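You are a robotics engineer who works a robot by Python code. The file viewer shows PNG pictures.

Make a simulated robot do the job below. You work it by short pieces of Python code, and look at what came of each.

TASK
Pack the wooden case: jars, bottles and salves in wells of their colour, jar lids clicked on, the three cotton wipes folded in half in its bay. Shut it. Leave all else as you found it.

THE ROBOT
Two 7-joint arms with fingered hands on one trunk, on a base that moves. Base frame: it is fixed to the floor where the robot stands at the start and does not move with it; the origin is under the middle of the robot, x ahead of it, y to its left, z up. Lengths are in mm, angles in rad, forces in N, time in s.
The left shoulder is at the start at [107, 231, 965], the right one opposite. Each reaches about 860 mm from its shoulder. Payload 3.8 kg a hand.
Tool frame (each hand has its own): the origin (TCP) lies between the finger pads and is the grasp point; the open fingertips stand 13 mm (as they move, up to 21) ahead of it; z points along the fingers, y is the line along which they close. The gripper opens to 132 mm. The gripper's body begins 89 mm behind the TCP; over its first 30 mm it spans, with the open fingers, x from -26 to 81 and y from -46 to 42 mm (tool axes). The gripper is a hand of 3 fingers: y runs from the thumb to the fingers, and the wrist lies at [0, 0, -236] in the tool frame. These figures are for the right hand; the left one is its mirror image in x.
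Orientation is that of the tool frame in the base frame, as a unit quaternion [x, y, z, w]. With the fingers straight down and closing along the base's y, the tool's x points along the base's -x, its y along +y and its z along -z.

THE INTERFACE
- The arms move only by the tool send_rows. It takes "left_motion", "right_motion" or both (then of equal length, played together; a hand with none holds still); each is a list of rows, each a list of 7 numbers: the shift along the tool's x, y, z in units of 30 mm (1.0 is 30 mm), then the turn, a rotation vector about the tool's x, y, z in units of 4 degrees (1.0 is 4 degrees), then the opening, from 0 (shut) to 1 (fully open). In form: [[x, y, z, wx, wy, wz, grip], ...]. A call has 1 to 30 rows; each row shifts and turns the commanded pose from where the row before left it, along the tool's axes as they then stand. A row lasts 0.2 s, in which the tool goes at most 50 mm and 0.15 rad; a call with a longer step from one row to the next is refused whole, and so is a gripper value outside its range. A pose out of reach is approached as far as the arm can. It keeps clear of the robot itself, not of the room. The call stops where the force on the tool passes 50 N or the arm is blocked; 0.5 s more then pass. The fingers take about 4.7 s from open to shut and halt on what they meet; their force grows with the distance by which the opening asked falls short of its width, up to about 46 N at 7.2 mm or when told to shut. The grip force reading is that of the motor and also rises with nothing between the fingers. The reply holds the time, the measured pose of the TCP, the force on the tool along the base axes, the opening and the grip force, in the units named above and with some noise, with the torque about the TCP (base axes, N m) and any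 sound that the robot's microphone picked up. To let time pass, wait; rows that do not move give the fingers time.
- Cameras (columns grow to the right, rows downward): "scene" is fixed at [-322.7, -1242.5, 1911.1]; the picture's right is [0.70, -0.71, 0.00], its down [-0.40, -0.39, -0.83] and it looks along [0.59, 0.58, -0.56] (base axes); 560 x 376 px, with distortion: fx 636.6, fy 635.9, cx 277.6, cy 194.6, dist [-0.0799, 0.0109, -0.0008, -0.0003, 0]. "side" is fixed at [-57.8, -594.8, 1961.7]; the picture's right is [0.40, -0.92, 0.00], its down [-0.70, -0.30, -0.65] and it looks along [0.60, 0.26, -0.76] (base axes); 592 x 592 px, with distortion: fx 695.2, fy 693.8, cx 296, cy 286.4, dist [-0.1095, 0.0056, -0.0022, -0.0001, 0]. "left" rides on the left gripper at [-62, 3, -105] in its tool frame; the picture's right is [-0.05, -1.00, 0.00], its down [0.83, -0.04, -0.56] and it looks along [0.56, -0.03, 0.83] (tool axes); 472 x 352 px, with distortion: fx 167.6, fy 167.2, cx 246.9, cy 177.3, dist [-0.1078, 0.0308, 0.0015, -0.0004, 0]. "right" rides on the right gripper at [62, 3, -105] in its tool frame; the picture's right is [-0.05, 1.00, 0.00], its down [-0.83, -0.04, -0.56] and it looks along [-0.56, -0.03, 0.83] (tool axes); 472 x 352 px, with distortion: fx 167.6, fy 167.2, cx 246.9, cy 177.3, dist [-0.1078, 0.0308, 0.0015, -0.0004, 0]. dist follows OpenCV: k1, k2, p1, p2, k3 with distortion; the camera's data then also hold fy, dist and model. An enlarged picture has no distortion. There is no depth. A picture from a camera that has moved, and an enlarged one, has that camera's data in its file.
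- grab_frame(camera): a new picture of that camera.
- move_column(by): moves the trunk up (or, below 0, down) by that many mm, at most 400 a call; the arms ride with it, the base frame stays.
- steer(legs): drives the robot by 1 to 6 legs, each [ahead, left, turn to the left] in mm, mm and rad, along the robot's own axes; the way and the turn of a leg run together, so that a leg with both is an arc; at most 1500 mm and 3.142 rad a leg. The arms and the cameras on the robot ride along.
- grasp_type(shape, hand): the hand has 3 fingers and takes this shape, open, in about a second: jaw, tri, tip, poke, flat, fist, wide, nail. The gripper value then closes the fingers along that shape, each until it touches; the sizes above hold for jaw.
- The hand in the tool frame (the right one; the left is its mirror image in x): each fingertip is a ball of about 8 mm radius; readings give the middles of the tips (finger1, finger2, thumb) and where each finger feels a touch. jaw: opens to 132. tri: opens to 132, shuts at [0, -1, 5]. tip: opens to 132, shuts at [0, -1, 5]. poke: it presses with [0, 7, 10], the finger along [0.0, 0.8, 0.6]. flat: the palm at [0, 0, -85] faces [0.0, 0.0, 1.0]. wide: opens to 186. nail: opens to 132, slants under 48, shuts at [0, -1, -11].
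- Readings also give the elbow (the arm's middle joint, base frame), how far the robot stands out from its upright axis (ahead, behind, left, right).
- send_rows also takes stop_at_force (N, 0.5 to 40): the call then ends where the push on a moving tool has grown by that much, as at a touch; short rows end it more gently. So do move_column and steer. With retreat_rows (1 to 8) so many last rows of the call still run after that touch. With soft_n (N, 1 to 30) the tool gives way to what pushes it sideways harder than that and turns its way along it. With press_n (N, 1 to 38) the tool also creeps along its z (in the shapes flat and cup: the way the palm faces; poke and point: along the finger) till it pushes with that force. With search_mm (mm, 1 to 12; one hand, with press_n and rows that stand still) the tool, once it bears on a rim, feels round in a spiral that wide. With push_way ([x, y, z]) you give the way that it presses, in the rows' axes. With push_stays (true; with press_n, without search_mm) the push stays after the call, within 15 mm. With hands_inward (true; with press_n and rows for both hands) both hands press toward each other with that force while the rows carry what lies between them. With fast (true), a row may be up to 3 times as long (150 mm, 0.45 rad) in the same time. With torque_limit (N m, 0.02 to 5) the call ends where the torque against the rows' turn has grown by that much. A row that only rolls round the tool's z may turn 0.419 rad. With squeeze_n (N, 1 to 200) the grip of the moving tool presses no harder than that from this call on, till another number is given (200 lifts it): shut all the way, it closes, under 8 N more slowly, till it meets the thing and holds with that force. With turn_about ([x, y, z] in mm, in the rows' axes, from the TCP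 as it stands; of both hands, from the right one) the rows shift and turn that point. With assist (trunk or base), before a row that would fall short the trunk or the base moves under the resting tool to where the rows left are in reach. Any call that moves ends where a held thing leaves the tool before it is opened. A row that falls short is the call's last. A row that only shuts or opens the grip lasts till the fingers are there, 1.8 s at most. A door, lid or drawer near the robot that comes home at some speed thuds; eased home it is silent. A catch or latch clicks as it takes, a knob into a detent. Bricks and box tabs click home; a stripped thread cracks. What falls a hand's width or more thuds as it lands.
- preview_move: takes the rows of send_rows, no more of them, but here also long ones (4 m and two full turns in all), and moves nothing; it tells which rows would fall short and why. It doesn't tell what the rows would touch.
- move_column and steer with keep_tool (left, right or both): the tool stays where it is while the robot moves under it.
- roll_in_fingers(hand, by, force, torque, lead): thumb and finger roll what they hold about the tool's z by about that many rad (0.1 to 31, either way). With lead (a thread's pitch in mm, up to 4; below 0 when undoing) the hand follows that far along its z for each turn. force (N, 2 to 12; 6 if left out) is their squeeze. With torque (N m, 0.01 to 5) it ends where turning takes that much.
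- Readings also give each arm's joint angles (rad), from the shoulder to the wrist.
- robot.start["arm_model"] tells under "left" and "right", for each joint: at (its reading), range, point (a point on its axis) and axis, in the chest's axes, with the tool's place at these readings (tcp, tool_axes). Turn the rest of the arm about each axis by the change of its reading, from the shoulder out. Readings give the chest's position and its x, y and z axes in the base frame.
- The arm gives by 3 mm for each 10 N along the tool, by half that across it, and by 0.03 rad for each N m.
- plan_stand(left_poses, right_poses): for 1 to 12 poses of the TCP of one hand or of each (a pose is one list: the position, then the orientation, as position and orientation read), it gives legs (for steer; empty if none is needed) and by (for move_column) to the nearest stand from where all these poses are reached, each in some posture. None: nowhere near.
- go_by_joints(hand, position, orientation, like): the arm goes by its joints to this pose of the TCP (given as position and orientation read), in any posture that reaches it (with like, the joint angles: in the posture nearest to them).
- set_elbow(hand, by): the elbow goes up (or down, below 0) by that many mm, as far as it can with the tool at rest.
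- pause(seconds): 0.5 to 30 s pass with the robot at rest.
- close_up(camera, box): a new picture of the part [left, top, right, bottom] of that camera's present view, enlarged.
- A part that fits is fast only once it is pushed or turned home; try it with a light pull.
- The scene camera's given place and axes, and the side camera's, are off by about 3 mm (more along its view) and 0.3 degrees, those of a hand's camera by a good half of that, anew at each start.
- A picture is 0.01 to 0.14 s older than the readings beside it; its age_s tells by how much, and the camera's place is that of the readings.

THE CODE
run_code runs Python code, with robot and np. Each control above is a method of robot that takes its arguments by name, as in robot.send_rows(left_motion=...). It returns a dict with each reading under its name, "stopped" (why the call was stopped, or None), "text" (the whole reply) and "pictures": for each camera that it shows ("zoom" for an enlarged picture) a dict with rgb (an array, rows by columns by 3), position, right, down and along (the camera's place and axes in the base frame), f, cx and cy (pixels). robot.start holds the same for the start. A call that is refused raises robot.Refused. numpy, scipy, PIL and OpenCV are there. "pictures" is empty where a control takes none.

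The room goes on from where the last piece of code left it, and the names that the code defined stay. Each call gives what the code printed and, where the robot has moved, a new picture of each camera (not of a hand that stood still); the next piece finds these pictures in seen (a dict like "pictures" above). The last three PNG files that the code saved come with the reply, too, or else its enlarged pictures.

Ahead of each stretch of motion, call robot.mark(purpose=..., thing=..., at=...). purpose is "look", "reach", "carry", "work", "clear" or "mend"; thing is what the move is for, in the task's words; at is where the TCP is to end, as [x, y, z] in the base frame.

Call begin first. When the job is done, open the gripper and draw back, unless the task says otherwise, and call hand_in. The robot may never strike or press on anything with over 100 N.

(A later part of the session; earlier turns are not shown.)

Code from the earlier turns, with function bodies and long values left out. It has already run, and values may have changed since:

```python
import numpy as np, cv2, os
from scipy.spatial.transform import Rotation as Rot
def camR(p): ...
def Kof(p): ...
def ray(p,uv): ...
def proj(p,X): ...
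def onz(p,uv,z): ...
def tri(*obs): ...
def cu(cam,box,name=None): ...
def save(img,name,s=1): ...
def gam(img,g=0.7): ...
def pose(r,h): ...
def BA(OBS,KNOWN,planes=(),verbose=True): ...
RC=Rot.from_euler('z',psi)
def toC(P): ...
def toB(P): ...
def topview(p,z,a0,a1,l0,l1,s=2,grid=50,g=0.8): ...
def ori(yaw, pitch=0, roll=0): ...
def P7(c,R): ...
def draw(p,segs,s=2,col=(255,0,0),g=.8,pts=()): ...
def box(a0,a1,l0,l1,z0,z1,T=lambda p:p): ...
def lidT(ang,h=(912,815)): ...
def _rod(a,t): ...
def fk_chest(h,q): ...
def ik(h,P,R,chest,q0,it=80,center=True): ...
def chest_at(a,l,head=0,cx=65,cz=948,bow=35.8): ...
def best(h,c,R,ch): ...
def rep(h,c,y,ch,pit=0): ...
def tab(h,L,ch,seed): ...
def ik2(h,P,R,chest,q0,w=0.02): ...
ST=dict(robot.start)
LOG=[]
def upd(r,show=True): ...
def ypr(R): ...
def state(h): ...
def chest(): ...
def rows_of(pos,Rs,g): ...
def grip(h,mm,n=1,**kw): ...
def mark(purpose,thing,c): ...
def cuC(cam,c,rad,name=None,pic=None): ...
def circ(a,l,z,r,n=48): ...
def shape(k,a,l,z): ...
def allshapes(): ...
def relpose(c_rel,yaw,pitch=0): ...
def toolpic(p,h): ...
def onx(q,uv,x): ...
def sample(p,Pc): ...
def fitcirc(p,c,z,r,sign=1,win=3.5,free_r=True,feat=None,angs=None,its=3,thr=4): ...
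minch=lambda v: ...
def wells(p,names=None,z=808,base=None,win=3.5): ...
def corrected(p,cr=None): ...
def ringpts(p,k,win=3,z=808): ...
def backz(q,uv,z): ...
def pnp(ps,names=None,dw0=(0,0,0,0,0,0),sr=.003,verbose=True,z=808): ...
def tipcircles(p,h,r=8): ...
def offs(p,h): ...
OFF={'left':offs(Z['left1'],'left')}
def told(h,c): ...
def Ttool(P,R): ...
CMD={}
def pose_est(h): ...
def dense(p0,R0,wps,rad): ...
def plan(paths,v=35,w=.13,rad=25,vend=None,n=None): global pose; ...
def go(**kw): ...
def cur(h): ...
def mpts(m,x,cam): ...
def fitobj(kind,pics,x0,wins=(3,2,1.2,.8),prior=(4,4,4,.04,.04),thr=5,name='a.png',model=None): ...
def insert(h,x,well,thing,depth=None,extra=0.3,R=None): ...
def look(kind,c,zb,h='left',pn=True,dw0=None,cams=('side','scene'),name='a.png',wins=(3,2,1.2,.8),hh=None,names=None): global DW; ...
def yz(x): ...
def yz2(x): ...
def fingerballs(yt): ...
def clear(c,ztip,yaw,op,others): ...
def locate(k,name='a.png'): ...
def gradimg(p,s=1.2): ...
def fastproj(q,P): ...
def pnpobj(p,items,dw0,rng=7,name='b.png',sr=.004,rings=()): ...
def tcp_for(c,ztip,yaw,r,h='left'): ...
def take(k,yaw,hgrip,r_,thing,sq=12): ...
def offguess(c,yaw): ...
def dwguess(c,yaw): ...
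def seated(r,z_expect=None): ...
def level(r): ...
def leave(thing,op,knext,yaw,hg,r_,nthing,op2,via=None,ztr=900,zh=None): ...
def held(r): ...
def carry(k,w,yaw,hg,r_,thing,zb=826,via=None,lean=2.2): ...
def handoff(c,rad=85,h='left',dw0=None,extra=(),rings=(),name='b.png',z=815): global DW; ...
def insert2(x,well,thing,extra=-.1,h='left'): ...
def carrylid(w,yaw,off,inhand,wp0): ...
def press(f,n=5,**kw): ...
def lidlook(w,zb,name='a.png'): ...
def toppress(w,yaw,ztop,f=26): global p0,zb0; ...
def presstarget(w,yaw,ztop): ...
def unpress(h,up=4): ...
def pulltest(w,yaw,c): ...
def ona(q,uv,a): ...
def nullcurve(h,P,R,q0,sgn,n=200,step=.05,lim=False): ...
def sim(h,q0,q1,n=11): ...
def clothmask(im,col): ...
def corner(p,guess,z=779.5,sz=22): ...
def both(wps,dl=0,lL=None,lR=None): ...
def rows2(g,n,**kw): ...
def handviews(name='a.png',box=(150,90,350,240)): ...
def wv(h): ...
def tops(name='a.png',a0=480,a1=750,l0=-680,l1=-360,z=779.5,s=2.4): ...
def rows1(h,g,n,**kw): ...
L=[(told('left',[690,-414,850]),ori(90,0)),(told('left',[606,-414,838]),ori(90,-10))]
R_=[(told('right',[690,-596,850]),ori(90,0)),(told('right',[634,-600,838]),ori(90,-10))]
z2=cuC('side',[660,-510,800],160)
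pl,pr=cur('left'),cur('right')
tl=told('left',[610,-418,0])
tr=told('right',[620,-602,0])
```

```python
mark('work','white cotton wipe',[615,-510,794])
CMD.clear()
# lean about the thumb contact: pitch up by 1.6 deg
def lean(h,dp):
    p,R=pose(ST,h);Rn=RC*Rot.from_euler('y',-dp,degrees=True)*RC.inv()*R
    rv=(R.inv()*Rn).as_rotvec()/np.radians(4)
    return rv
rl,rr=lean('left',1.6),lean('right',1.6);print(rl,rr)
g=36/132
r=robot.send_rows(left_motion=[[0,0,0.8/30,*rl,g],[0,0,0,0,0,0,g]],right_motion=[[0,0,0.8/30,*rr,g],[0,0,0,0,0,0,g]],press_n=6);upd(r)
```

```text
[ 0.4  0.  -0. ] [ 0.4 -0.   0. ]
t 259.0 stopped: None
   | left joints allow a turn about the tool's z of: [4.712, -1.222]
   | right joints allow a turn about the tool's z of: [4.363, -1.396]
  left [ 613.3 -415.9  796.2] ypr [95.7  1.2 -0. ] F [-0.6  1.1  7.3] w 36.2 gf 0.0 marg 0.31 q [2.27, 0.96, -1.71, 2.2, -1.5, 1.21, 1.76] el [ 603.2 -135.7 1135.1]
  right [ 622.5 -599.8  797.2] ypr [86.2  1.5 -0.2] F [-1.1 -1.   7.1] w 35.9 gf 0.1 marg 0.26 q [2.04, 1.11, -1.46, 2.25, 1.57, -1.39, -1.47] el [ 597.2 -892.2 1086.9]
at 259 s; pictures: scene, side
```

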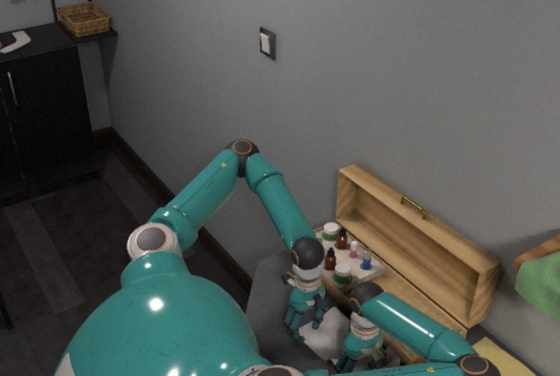

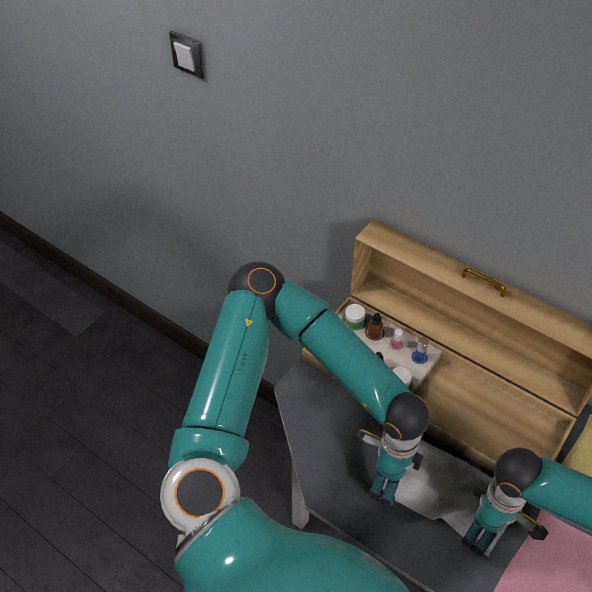

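```python
print(LOG[-1]['text']);print(LOG[-2]['text'])
```

```text
time_s: 259.0
left_position: [507.8, -539.7, 796.2]
left_orientation: [-0.663, 0.748, -0.009, 0.006]
left_wrist_force: [-0.3, 1.2, 7.3]
left_torque: [0.16, 0.17, -0.03]
left_width: 36.2
left_grip_force: 0.0
left_shape: jaw
left_fingertips: [[-12.5, 24.6, 5.4], [11.4, 26.3, 5.2], [0.9, -26.7, 3.8]]
left_joint angles: [2.272, 0.965, -1.707, 2.201, -1.497, 1.21, 1.765]
left_elbow: [559.1, -264.0, 1135.1]
right_position: [476.7, -721.2, 797.2]
right_orientation: [-0.599, 0.801, -0.011, 0.007]
right_wrist_force: [-1.3, -0.7, 7.1]
right_torque: [0.04, 0.21, -0.01]
right_width: 35.9
right_grip_force: 0.1
right_shape: jaw
right_fingertips: [[12.4, 26.7, 5.2], [-12.2, 26.2, 5.2], [-0.1, -26.8, 4.3]]
right_joint angles: [2.035, 1.114, -1.464, 2.253, 1.574, -1.393, -1.468]
right_elbow: [388.2, -1001.0, 1086.9]
left joints allow a turn about the tool's z of: [4.712, -1.222]
right joints allow a turn about the tool's z of: [4.363, -1.396]
trunk travel left (down, up): [-341.0, 141.0]
robot x, y, heading: [112.2, -528.8, -0.203]
stands out: [460.0, 280.0, 420.0, 480.0]
chest position: [157.7, -538.1, 1041.0]
chest axes: [[0.8505, -0.1768, -0.4953], [0.2035, 0.9791, -0.0001], [0.4849, -0.1007, 0.8687]]
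time_s: 258.2
left_position: [508.7, -539.8, 795.4]
left_orientation: [-0.664, 0.748, -0.001, 0.002]
left_wrist_force: [0.5, 1.2, 8.1]
left_mean force: [0.11, 0.58, 5.36]
left_torque: [0.14, -0.03, -0.01]
left_width: 35.9
left_grip_force: 0.0
left_shape: jaw
left_fingertips: [[-12.5, 25.9, 4.5], [11.4, 26.3, 5.2], [0.9, -26.7, 3.8]]
left_touch: [-, -, [-4.7, -30.0, 14.3]]
left_joint angles: [2.267, 0.965, -1.705, 2.182, -1.475, 1.211, 1.74]
left_elbow: [559.9, -263.9, 1133.9]
right_position: [477.3, -721.3, 796.6]
right_orientation: [-0.598, 0.801, -0.002, 0.0]
right_wrist_force: [-0.5, -1.7, 7.6]
right_mean force: [-0.36, -0.99, 4.54]
right_torque: [0.05, 0.07, -0.01]
right_width: 36.6
right_grip_force: 0.0
right_shape: jaw
right_fingertips: [[12.4, 26.7, 5.2], [-12.2, 26.2, 5.2], [-0.1, -26.8, 4.3]]
right_touch: [-, -, [2.3, -30.6, 14.0]]
right_joint angles: [2.03, 1.114, -1.463, 2.232, 1.597, -1.391, -1.492]
right_elbow: [388.1, -1001.0, 1086.0]
left joints allow a turn about the tool's z of: [4.712, -1.222]
right joints allow a turn about the tool's z of: [4.363, -1.396]
trunk travel left (down, up): [-341.0, 141.0]
robot x, y, heading: [112.2, -528.8, -0.203]
stands out: [470.0, 280.0, 420.0, 480.0]
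chest position: [157.7, -538.2, 1041.1]
chest axes: [[0.8506, -0.1769, -0.4952], [0.2036, 0.9791, 0.0], [0.4848, -0.1008, 0.8688]]
at 259 s; pictures: none, as the robot has not moved
```

```python
r=rows2(0,2,press_n=6,squeeze_n=14)
handviews('c.png',(170,110,320,220))
```

```text
t 261.8 stopped: None
   | left joints allow a turn about the tool's z of: [4.712, -1.222]
   | right joints allow a turn about the tool's z of: [4.363, -1.396]
  left [ 614.2 -415.8  796.1] ypr [95.7  1.6 -0.2] F [0.4 1.4 6.6] w 0.0 gf 14.2 marg 0.31 q [2.27, 0.97, -1.71, 2.2, -1.5, 1.21, 1.77] el [ 603.  -134.8 1135. ]
  right [ 622.4 -599.2  796.4] ypr [86.3  1.6 -0.1] F [-1.9 -0.5  5.4] w 4.6 gf 13.9 marg 0.26 q [2.03, 1.12, -1.46, 2.26, 1.57, -1.39, -1.47] el [ 597.1 -892.1 1086. ]
[[-11.7, 13.2, 3.6], [12.0, 10.8, 6.2], [-0.2, -1.8, 3.8]] [[11.9, 16.4, 2.8], [-12.0, 12.1, 5.2], [0.4, 0.0, 2.3]]
at 262 s; pictures: scene, right, left, side, c.png
```

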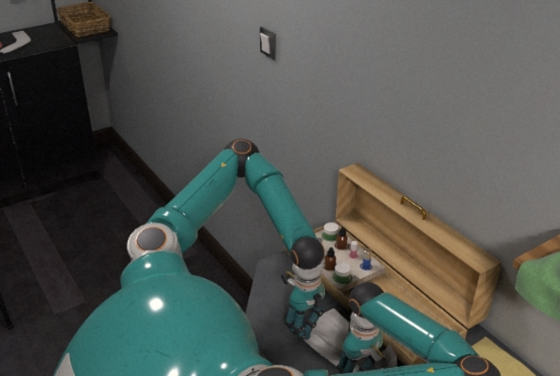

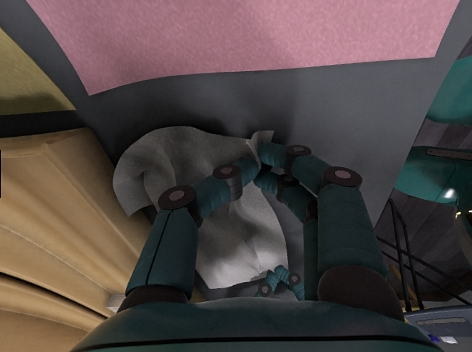

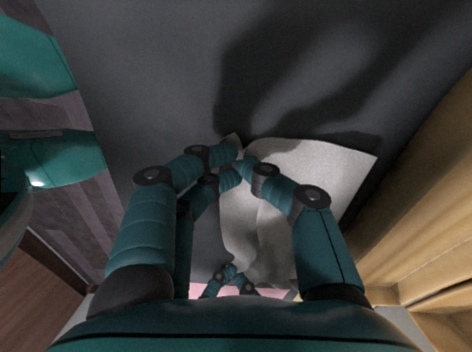

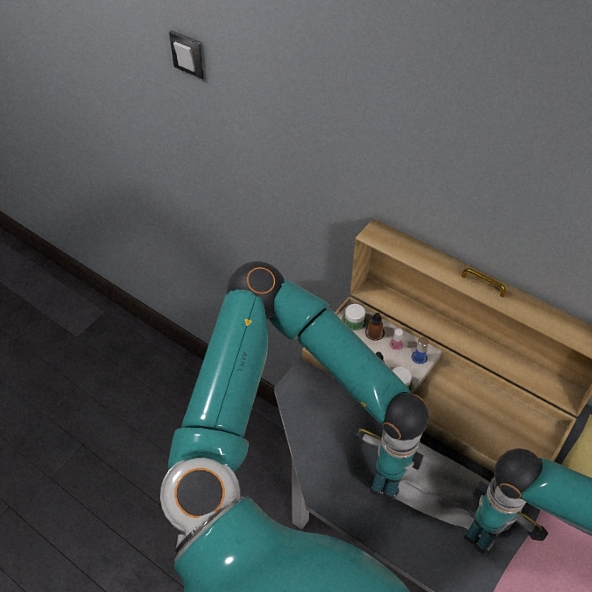

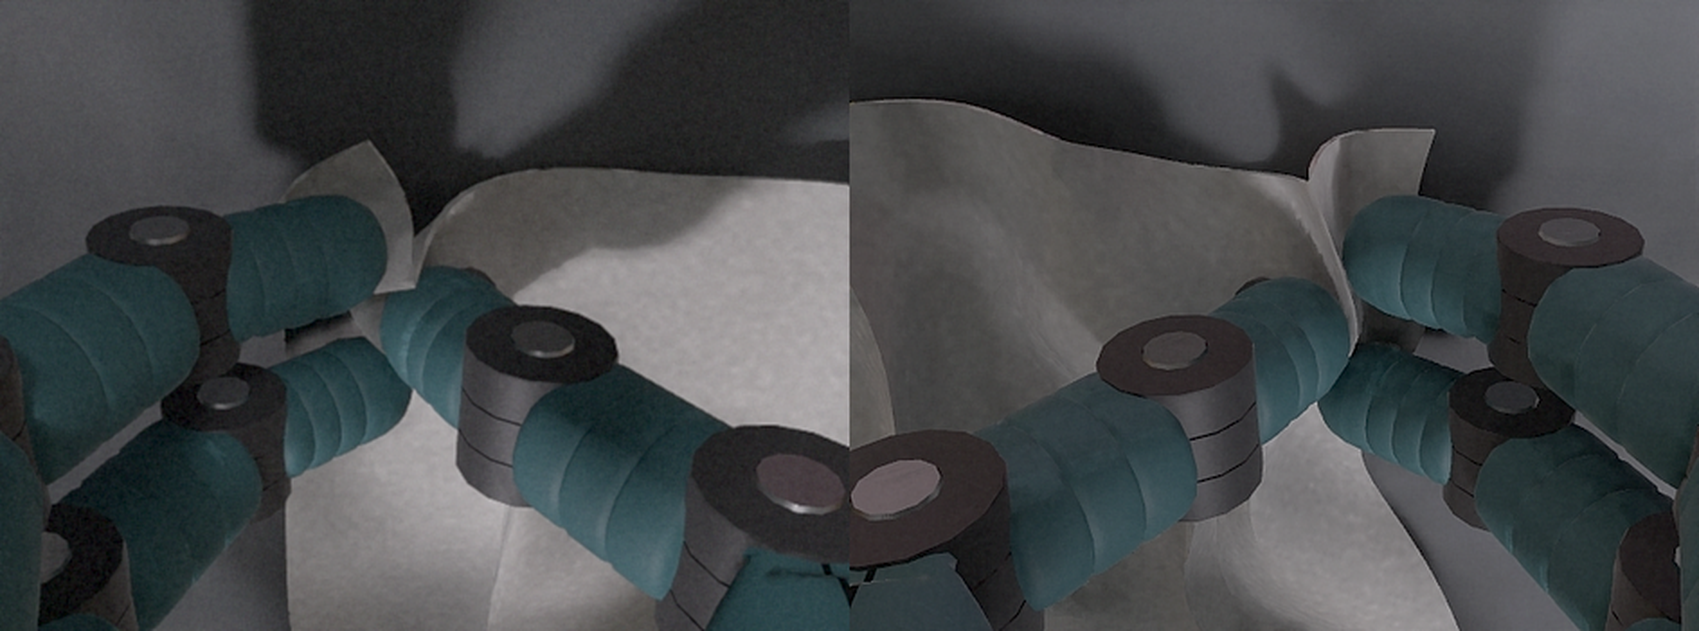

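```python
CMD.clear()
mark('carry','white cotton wipe',[640,-505,880])
pl,pr=cur('left'),cur('right')
L=[(pl+[0,0,22],None),(told('left',[635,-411,880]),ori(90,5))]
R_=[(pr+[0,0,22],None),(told('right',[635,-603,880]),ori(90,5))]
r=go(left=L,right=R_,v=[9,18],rad=10)
z2=cuC('side',[660,-510,830],170);save(gam(z2['rgb'],.7),'b.png',1.6)
handviews('c.png',(150,90,350,240))
```

```text
t 263.8 stopped: None
   | left joints allow a turn about the tool's z of: [4.538, -1.396]
   | right joints allow a turn about the tool's z of: [4.538, -1.396]
  left [ 640.7 -408.8  880.5] ypr [90.1  5.   0.2] F [ 0.1 -1.3 -0.8] w 0.0 gf 14.2 marg 0.36 q [2.39, 1.05, -1.59, 2.15, -1.35, 1.35, 1.56] el [ 582.  -119.1 1172.9]
  right [ 638.7 -600.7  879.6] ypr [89.8  5.   0.1] F [-0.1  0.3 -0.3] w 3.2 gf 13.9 marg 0.28 q [2.16, 1.17, -1.34, 2.23, 1.73, -1.51, -1.58] el [ 584.  -898.5 1126. ]
at 264 s; pictures: scene, right, left, side, b.png, c.png
```

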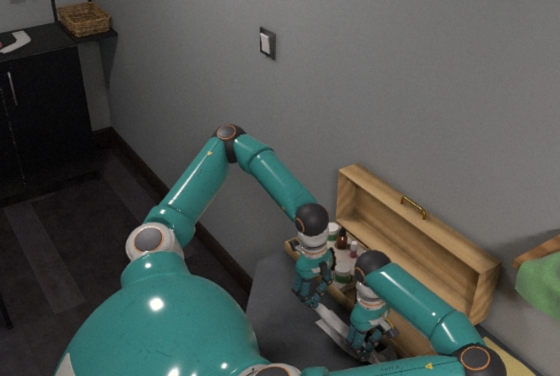

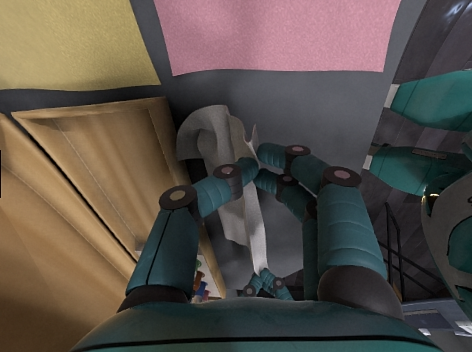

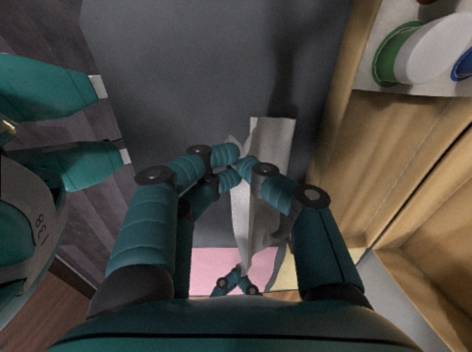

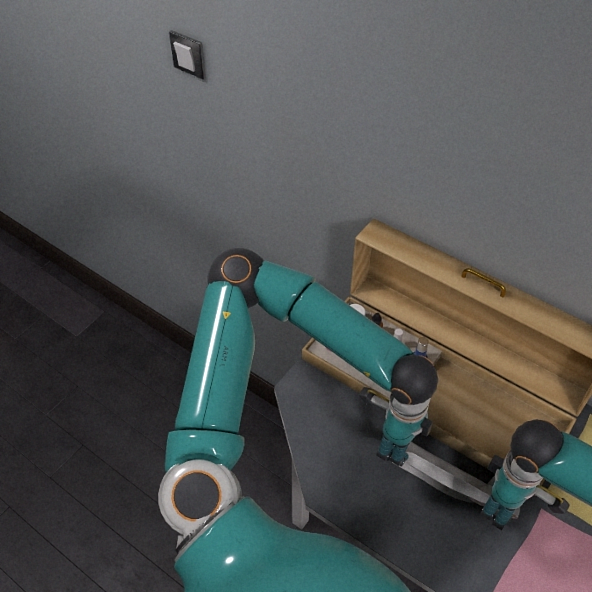

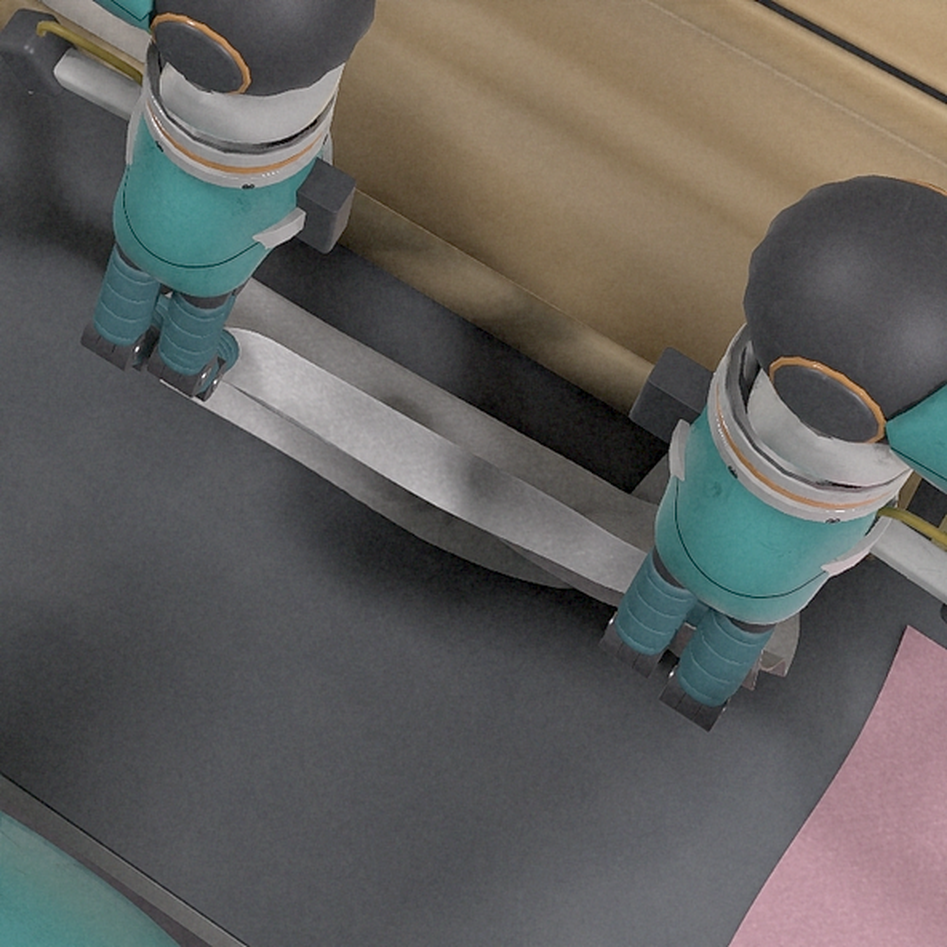

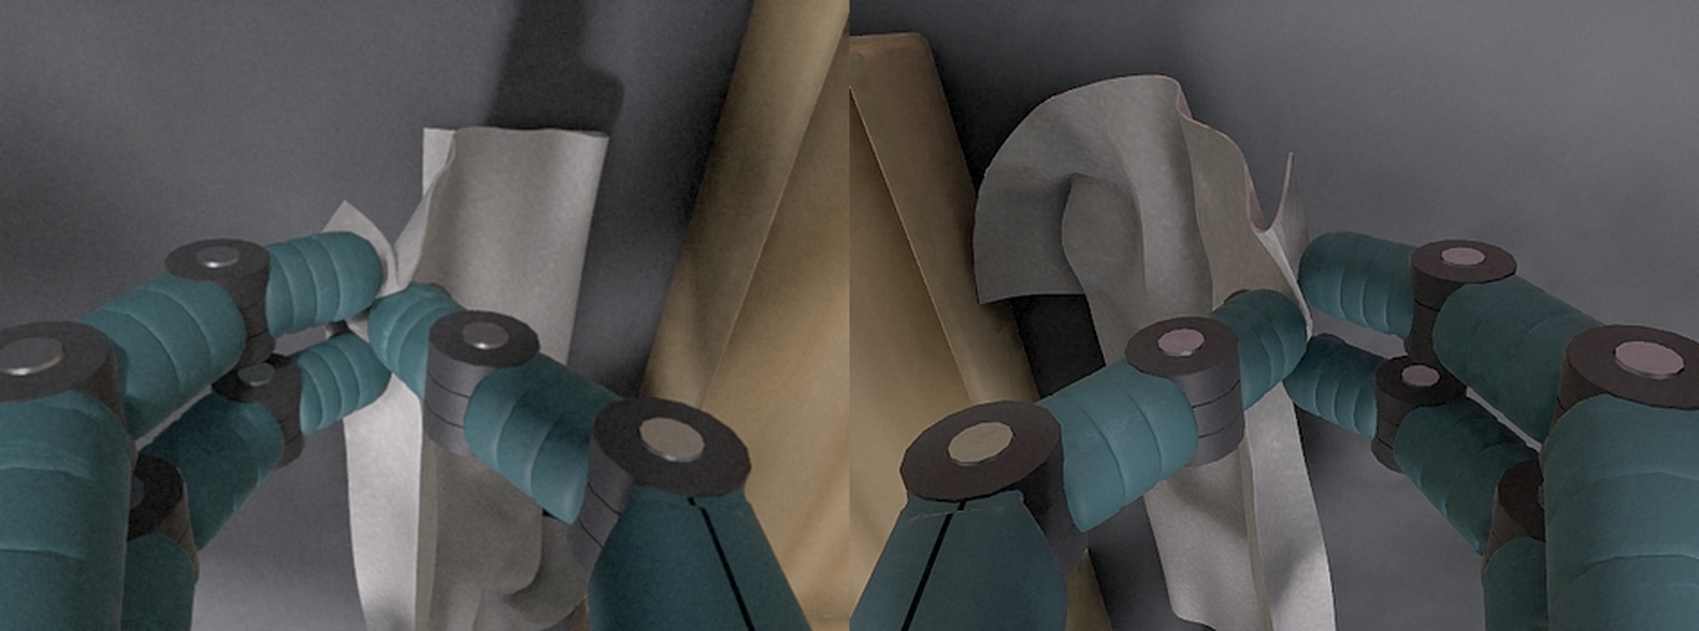

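```python
CMD.clear()
wps=[(665,1020,12),(800,1030,25)]
L,R_=both(wps,lL=-405,lR=-595)
go(left=L,right=R_,v=[26,26],rad=40,preview=True)
wps2=wps+[(886,1015,30),(886,975,30),(780,862,20),(838,812,20)]
L2,R2=both(wps2,lL=-405,lR=-595)
go(left=L2,right=R2,v=40,rad=20,preview=True)
```

```text
13 rows; every row is in reach
left fingertips at the last pose, as now bent (base frame): [[691.0, -554.0, 1024.0], [689.0, -578.0, 1023.0], [701.0, -568.0, 1029.0]]
right fingertips at the last pose, as now bent (base frame): [[640.0, -763.0, 1024.0], [649.0, -740.0, 1023.0], [655.0, -754.0, 1031.0]]
18 rows; every row is in reach
left fingertips at the last pose, as now bent (base frame): [[727.0, -562.0, 807.0], [726.0, -586.0, 806.0], [738.0, -576.0, 811.0]]
right fingertips at the last pose, as now bent (base frame): [[677.0, -772.0, 808.0], [685.0, -749.0, 807.0], [693.0, -763.0, 814.0]]
at 264 s; pictures: scene, side
```

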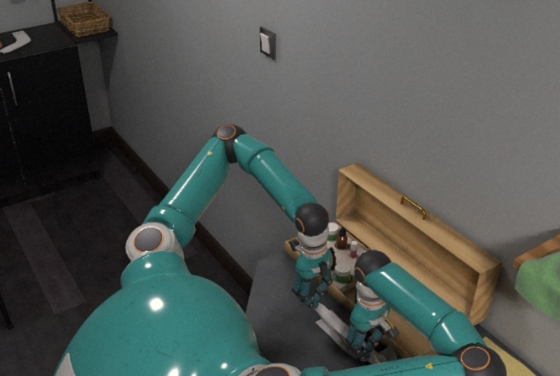

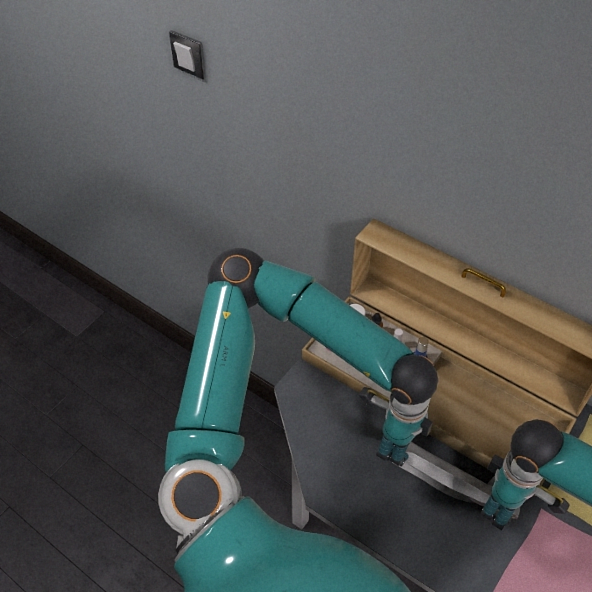

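```python
mark('carry','white cotton wipe',[830,-500,1030])
wps=[(665,1020,12),(830,1030,27)]
L,R_=both(wps,lL=-405,lR=-595)
r=go(left=L,right=R_,v=[26,24],rad=40)
z2=cuC('side',[830,-510,900],200);save(gam(z2['rgb'],.7),'b.png',1.6)
zs=cuC('scene',[830,-510,900],170);save(gam(zs['rgb'],.7),'a.png',1.8)
handviews('c.png',(150,60,350,260))
```

```text
t 267.2 stopped: None
   | left joints allow a turn about the tool's z of: [4.014, -1.92]
   | right joints allow a turn about the tool's z of: [4.887, -0.873]
  left [ 836.2 -401.3 1032.1] ypr [90.  27.1 -0.1] F [-0.1 -0.7 -0.5] w 0.0 gf 13.8 marg 0.43 q [2.53, 0.99, -1.55, 1.59, -1.5, 1.43, 1.14] el [ 575.6 -146.  1208.8]
  right [ 833.7 -592.6 1033. ] ypr [90.  27.  -0.2] F [-0.3 -0.6 -1.1] w 3.1 gf 13.5 marg 0.43 q [2.38, 1.04, -1.32, 1.64, 1.53, -1.58, -2.0] el [ 592.5 -850.1 1176.1]
at 268 s; pictures: scene, right, left, side, b.png, a.png, c.png
```

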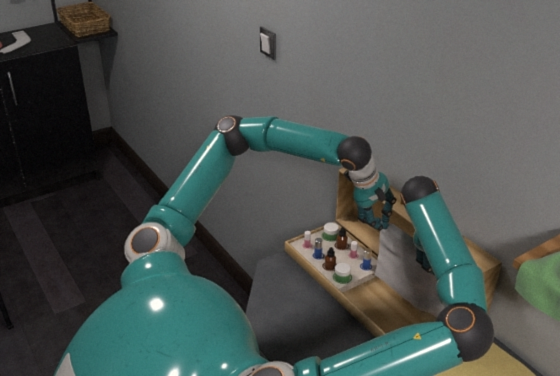

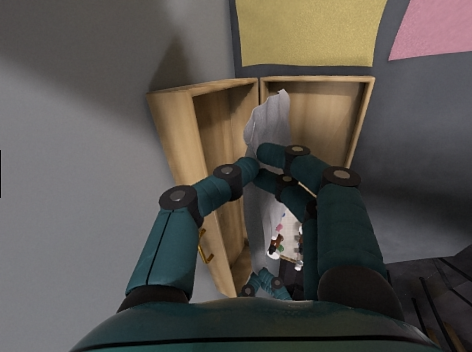

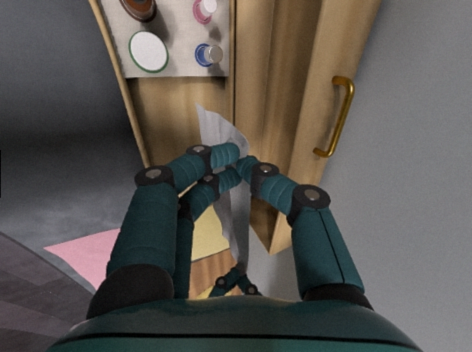

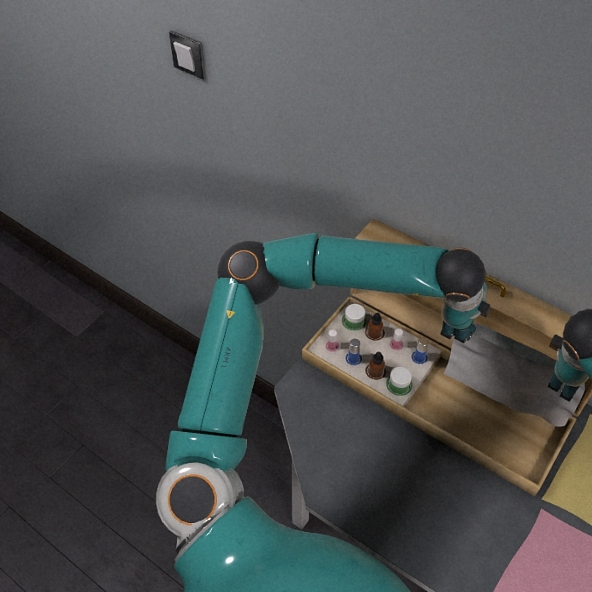

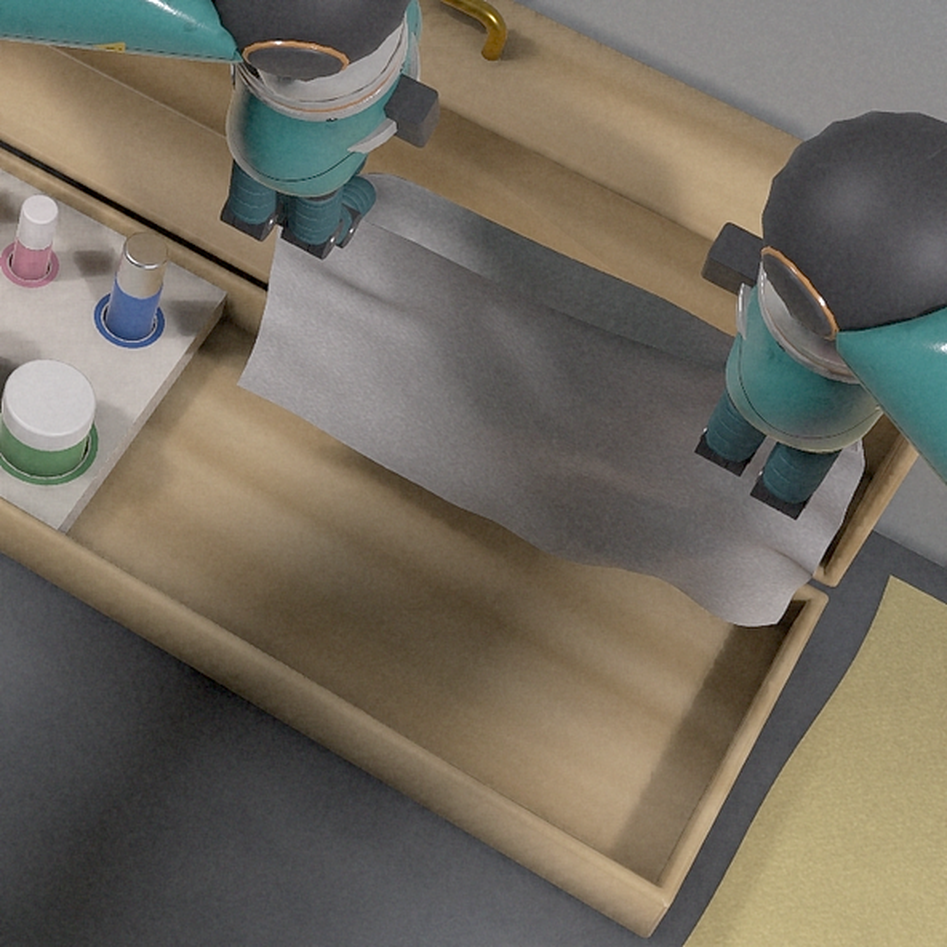

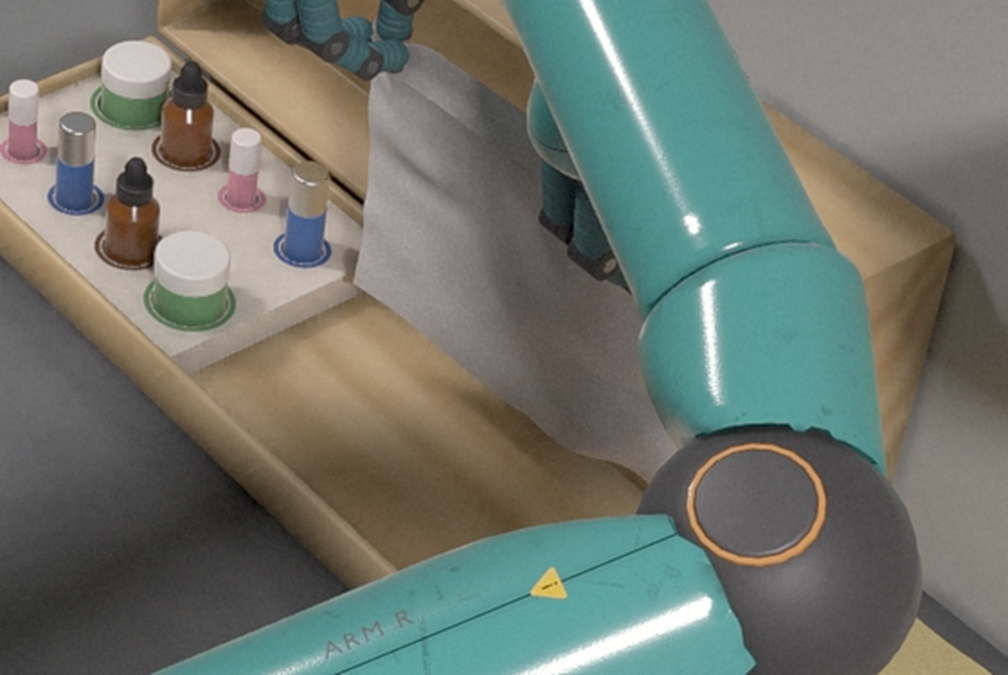

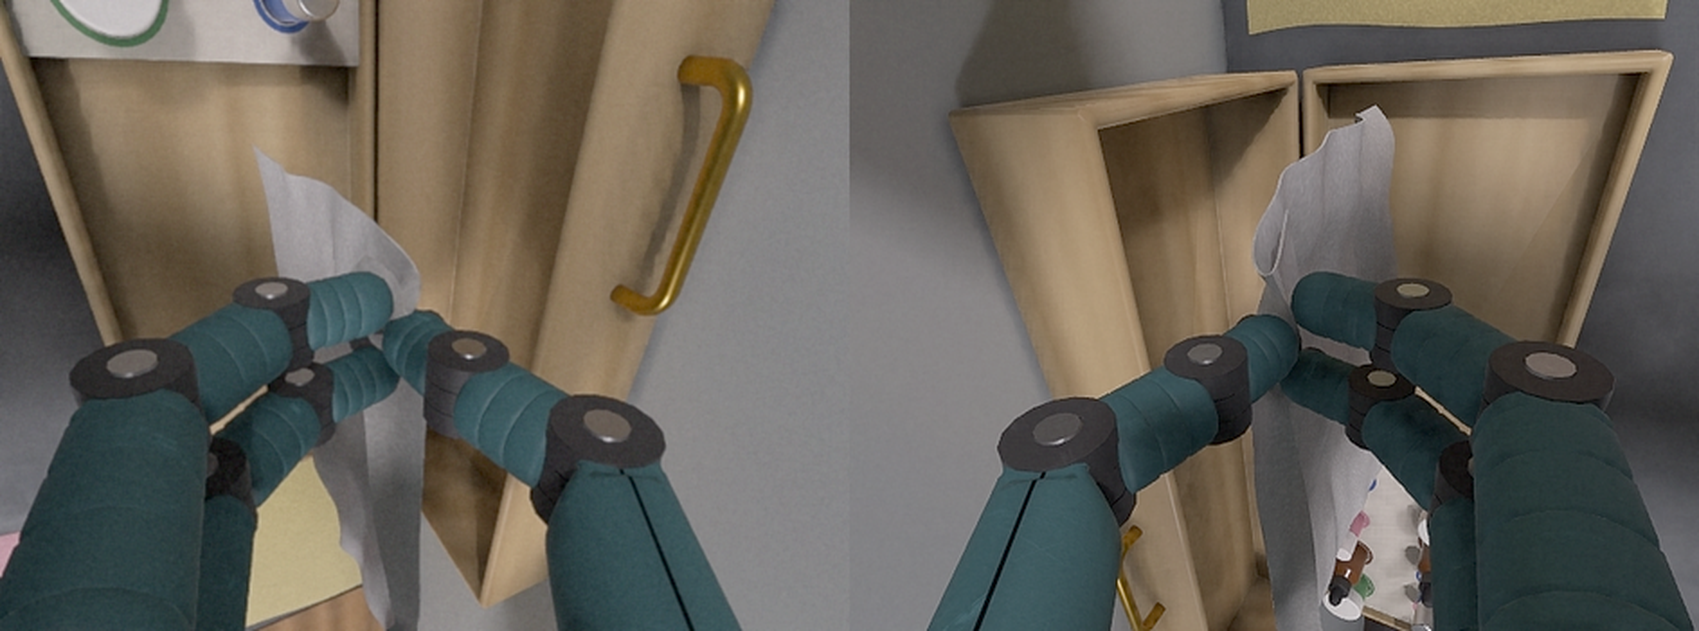

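```python
qd=corrected(z2);qs=corrected(zs)
X,e=tri((qd,np.array([240,385])/1.6),(qs,np.array([355,285])/1.8));print('BL',toC(X),e)
hl=cu('left',[150,60,350,260]);hl['cam']='left';hl['dw']=np.r_[OFF['left'],0,0,0];ql=corrected(hl)
hr=cu('right',[150,60,350,260]);hr['cam']='right';hr['dw']=np.r_[OFF['right'],0,0,0];qr=corrected(hr)
print(toC(X), proj(ql,X)*1.8)
X,e=tri((qd,np.array([240,385])/1.6),(ql,np.array([254,145])/1.8));print('BL',toC(X),e)
for u in [(1376,105),(1357,117)]:
  for v in [(778,622),(793,590),(745,627)]:
    X,e=tri((qd,np.array(v)/1.6),(qr,(np.array(u)-[849.6,0])/1.8));print(u,v,toC(X),e.round(1))
zr=cu('right',[225,70,305,170]);save(gam(zr['rgb'],.7),'a.png',2.2)
```

```text
BL [ 844.3 -391.9  837.7] [1.2 1.2]
[ 844.3 -391.9  837.7] [276.  151.7]
BL [ 834.1 -390.3  846.3] [4. 4.]
(1376, 105) (778, 622) [ 854.3 -631.1  860.8] [0.3 0.3]
(1376, 105) (793, 590) [ 844.9 -631.9  897.2] [2.5 2.5]
(1376, 105) (745, 627) [ 864.1 -624.9  830.2] [3.1 3.1]
(1357, 117) (778, 622) [ 866.4 -628.   846.6] [4.2 4.2]
(1357, 117) (793, 590) [ 855.8 -629.2  884.1] [0.9 0.9]
(1357, 117) (745, 627) [ 878.7 -621.3  812. ] [1.2 1.2]
at 269 s; pictures: a.png
```

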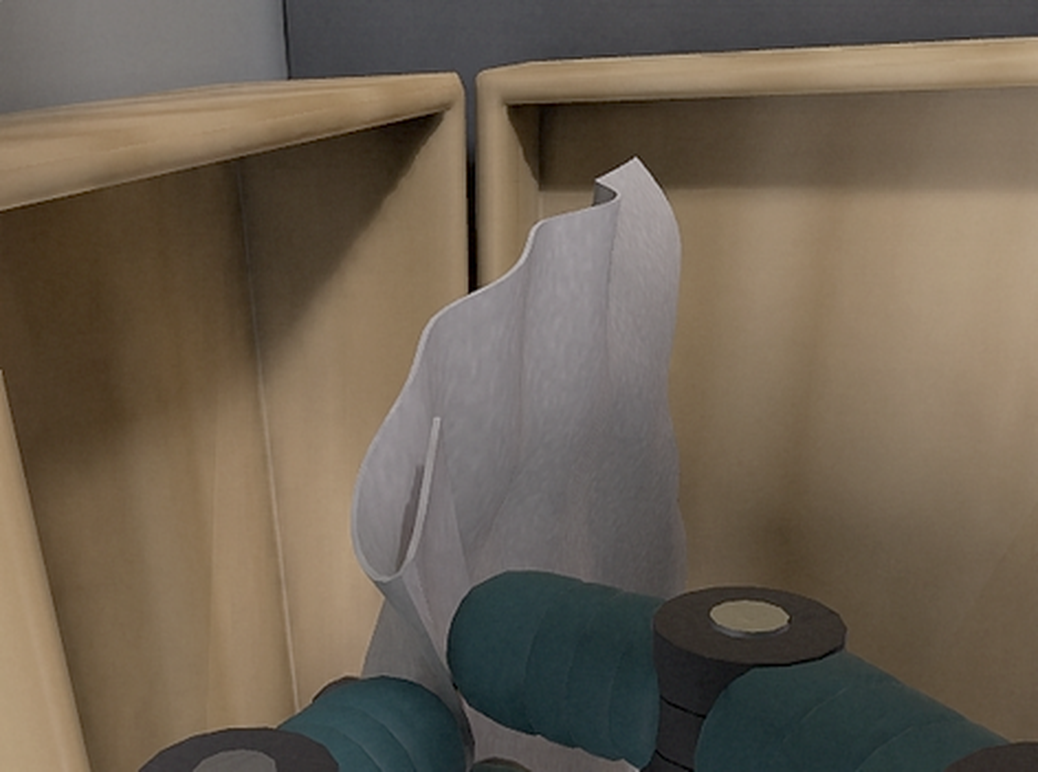

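```python
OFF['left']=np.array([-5.5,-3.,-4.]);OFF['right']=np.array([-3.3,-2.,-3.])
mark('work','white cotton wipe',[768,-490,872])
wps=[(878,1008,30),(877,980,30),(835,945,26),(768,872,20)]
L,R_=both(wps,lL=-395,lR=-585)
r=go(left=L,right=R_,v=[20,14,16,16],rad=12)
z2=cuC('side',[825,-500,800],170);save(gam(z2['rgb'],.7),'b.png',1.6)
tops('a.png',730,930,-660,-350,788,2.4)
handviews('c.png',(150,60,350,260))
```

```text
t 273.2 stopped: None
   | left joints allow a turn about the tool's z of: [4.363, -1.571]
   | right joints allow a turn about the tool's z of: [4.712, -1.222]
  left [ 772.  -392.5  876.4] ypr [90.2 19.8 -0.2] F [ 0.6 -0.3  0. ] w 0.0 gf 13.5 marg 0.59 q [2.35, 1.04, -1.66, 1.93, -1.63, 1.26, 1.4] el [ 586.9 -117.7 1158. ]
  right [ 772.3 -583.1  875.5] ypr [90.1 20.2 -0.1] F [-0.  -0.3 -1. ] w 3.1 gf 14.1 marg 0.56 q [2.14, 1.06, -1.4, 1.95, 1.41, -1.44, -1.73] el [ 605.2 -869.  1113. ]
at 273 s; pictures: scene, right, left, side, b.png, a.png, c.png
```

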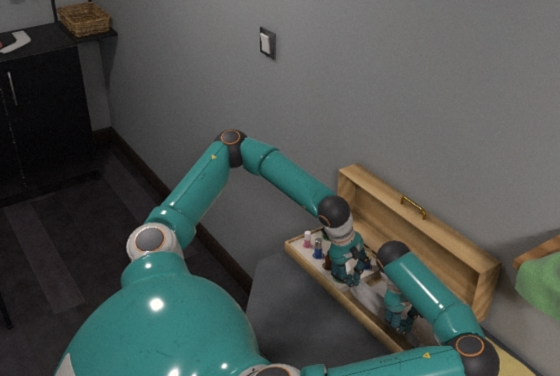

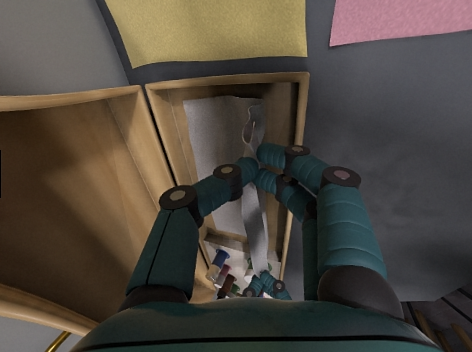

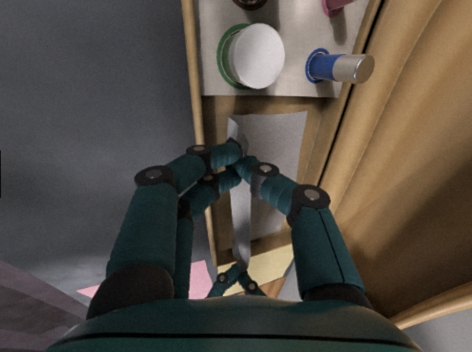

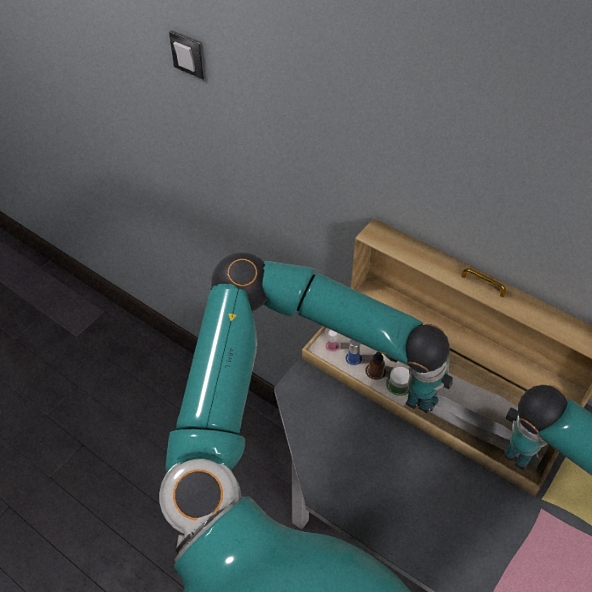

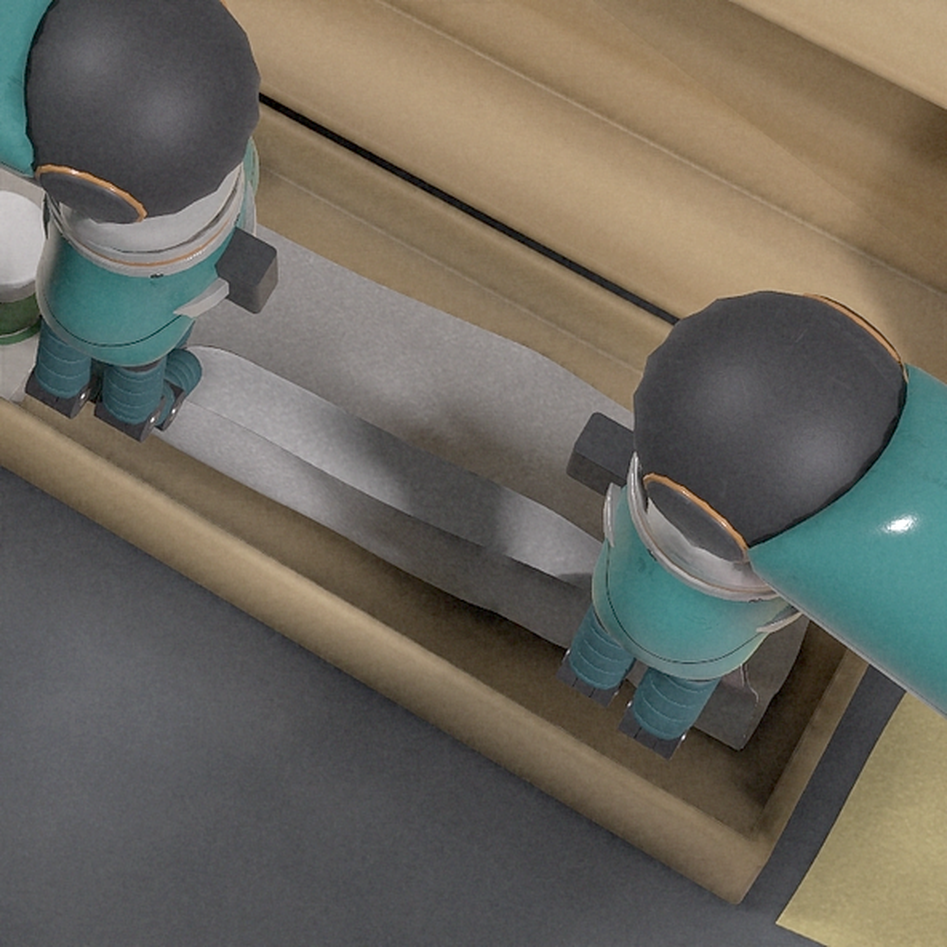

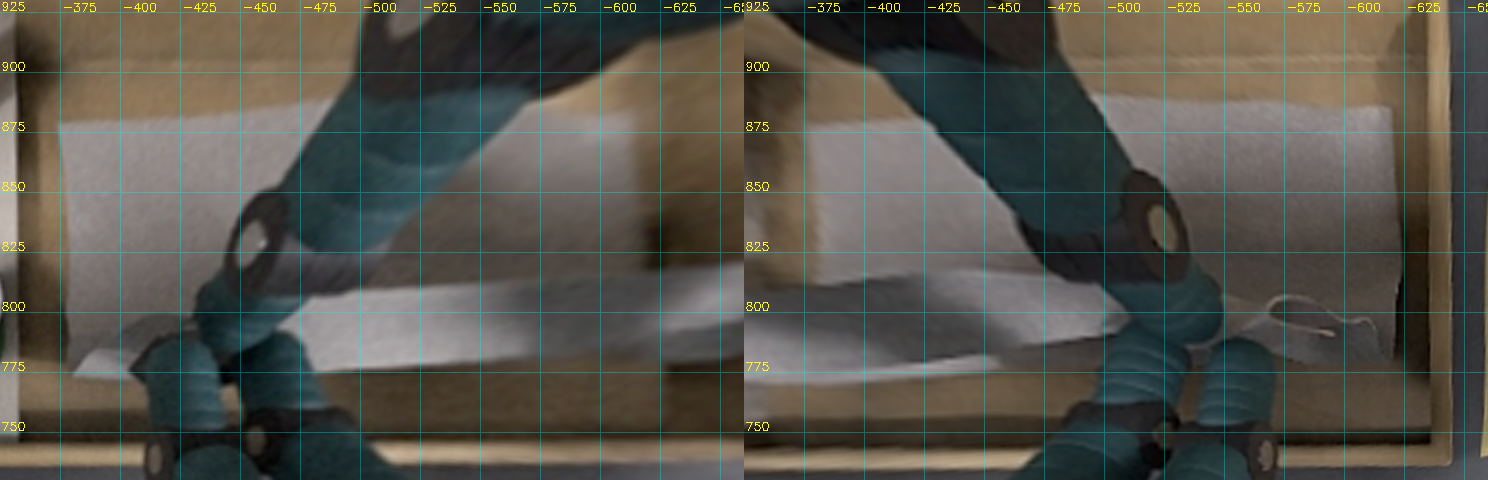

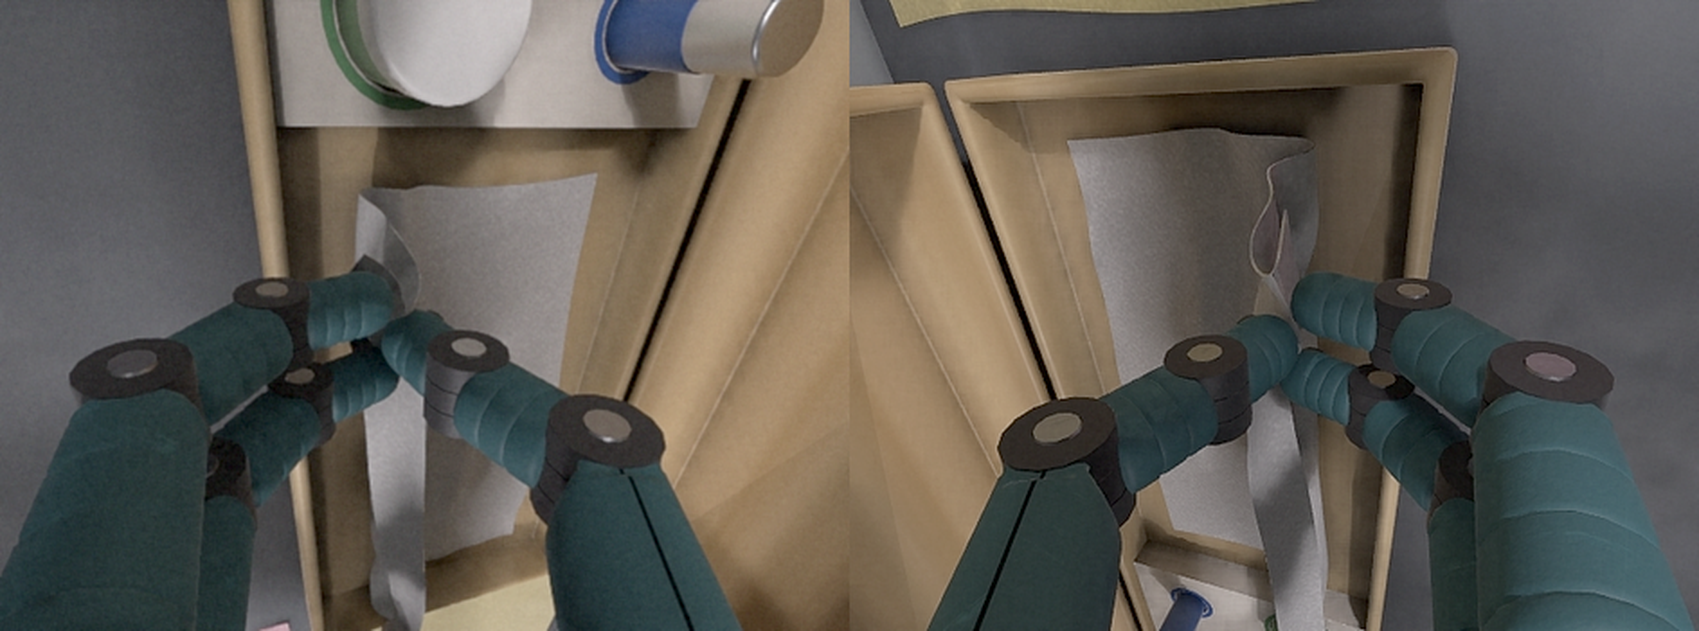

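```python
mark('work','white cotton wipe',[845,-490,810])
wps=[(812,850,10),(845,810,0)]
L,R_=both(wps,lL=-396,lR=-586)
r=go(left=L,right=R_,v=[14,12],rad=25)
z2=cuC('side',[825,-500,800],170);save(gam(z2['rgb'],.7),'b.png',1.6)
tops('a.png',730,930,-660,-350,790,2.4)
handviews('c.png',(150,90,350,240))
```

```text
t 276.0 stopped: None
   | left joints allow a turn about the tool's z of: [3.84, -2.269]
   | right joints allow a turn about the tool's z of: [5.236, -0.698]
  left [ 850.9 -392.8  813.4] ypr [89.9  0.   0.4] F [ 0.1 -0.9  0.3] w 0.0 gf 13.9 marg 0.60 q [2.17, 0.74, -1.62, 1.15, -1.32, 1.41, 0.83] el [ 631.3 -197.  1092.1]
  right [ 848.6 -584.6  813.6] ypr [90.   0.4 -0.3] F [0.1 0.2 0.9] w 2.9 gf 13.7 marg 0.50 q [2.06, 0.78, -1.41, 1.22, 1.66, -1.51, -2.25] el [ 638.  -795.9 1066. ]
at 276 s; pictures: scene, right, left, side, b.png, a.png, c.png
```

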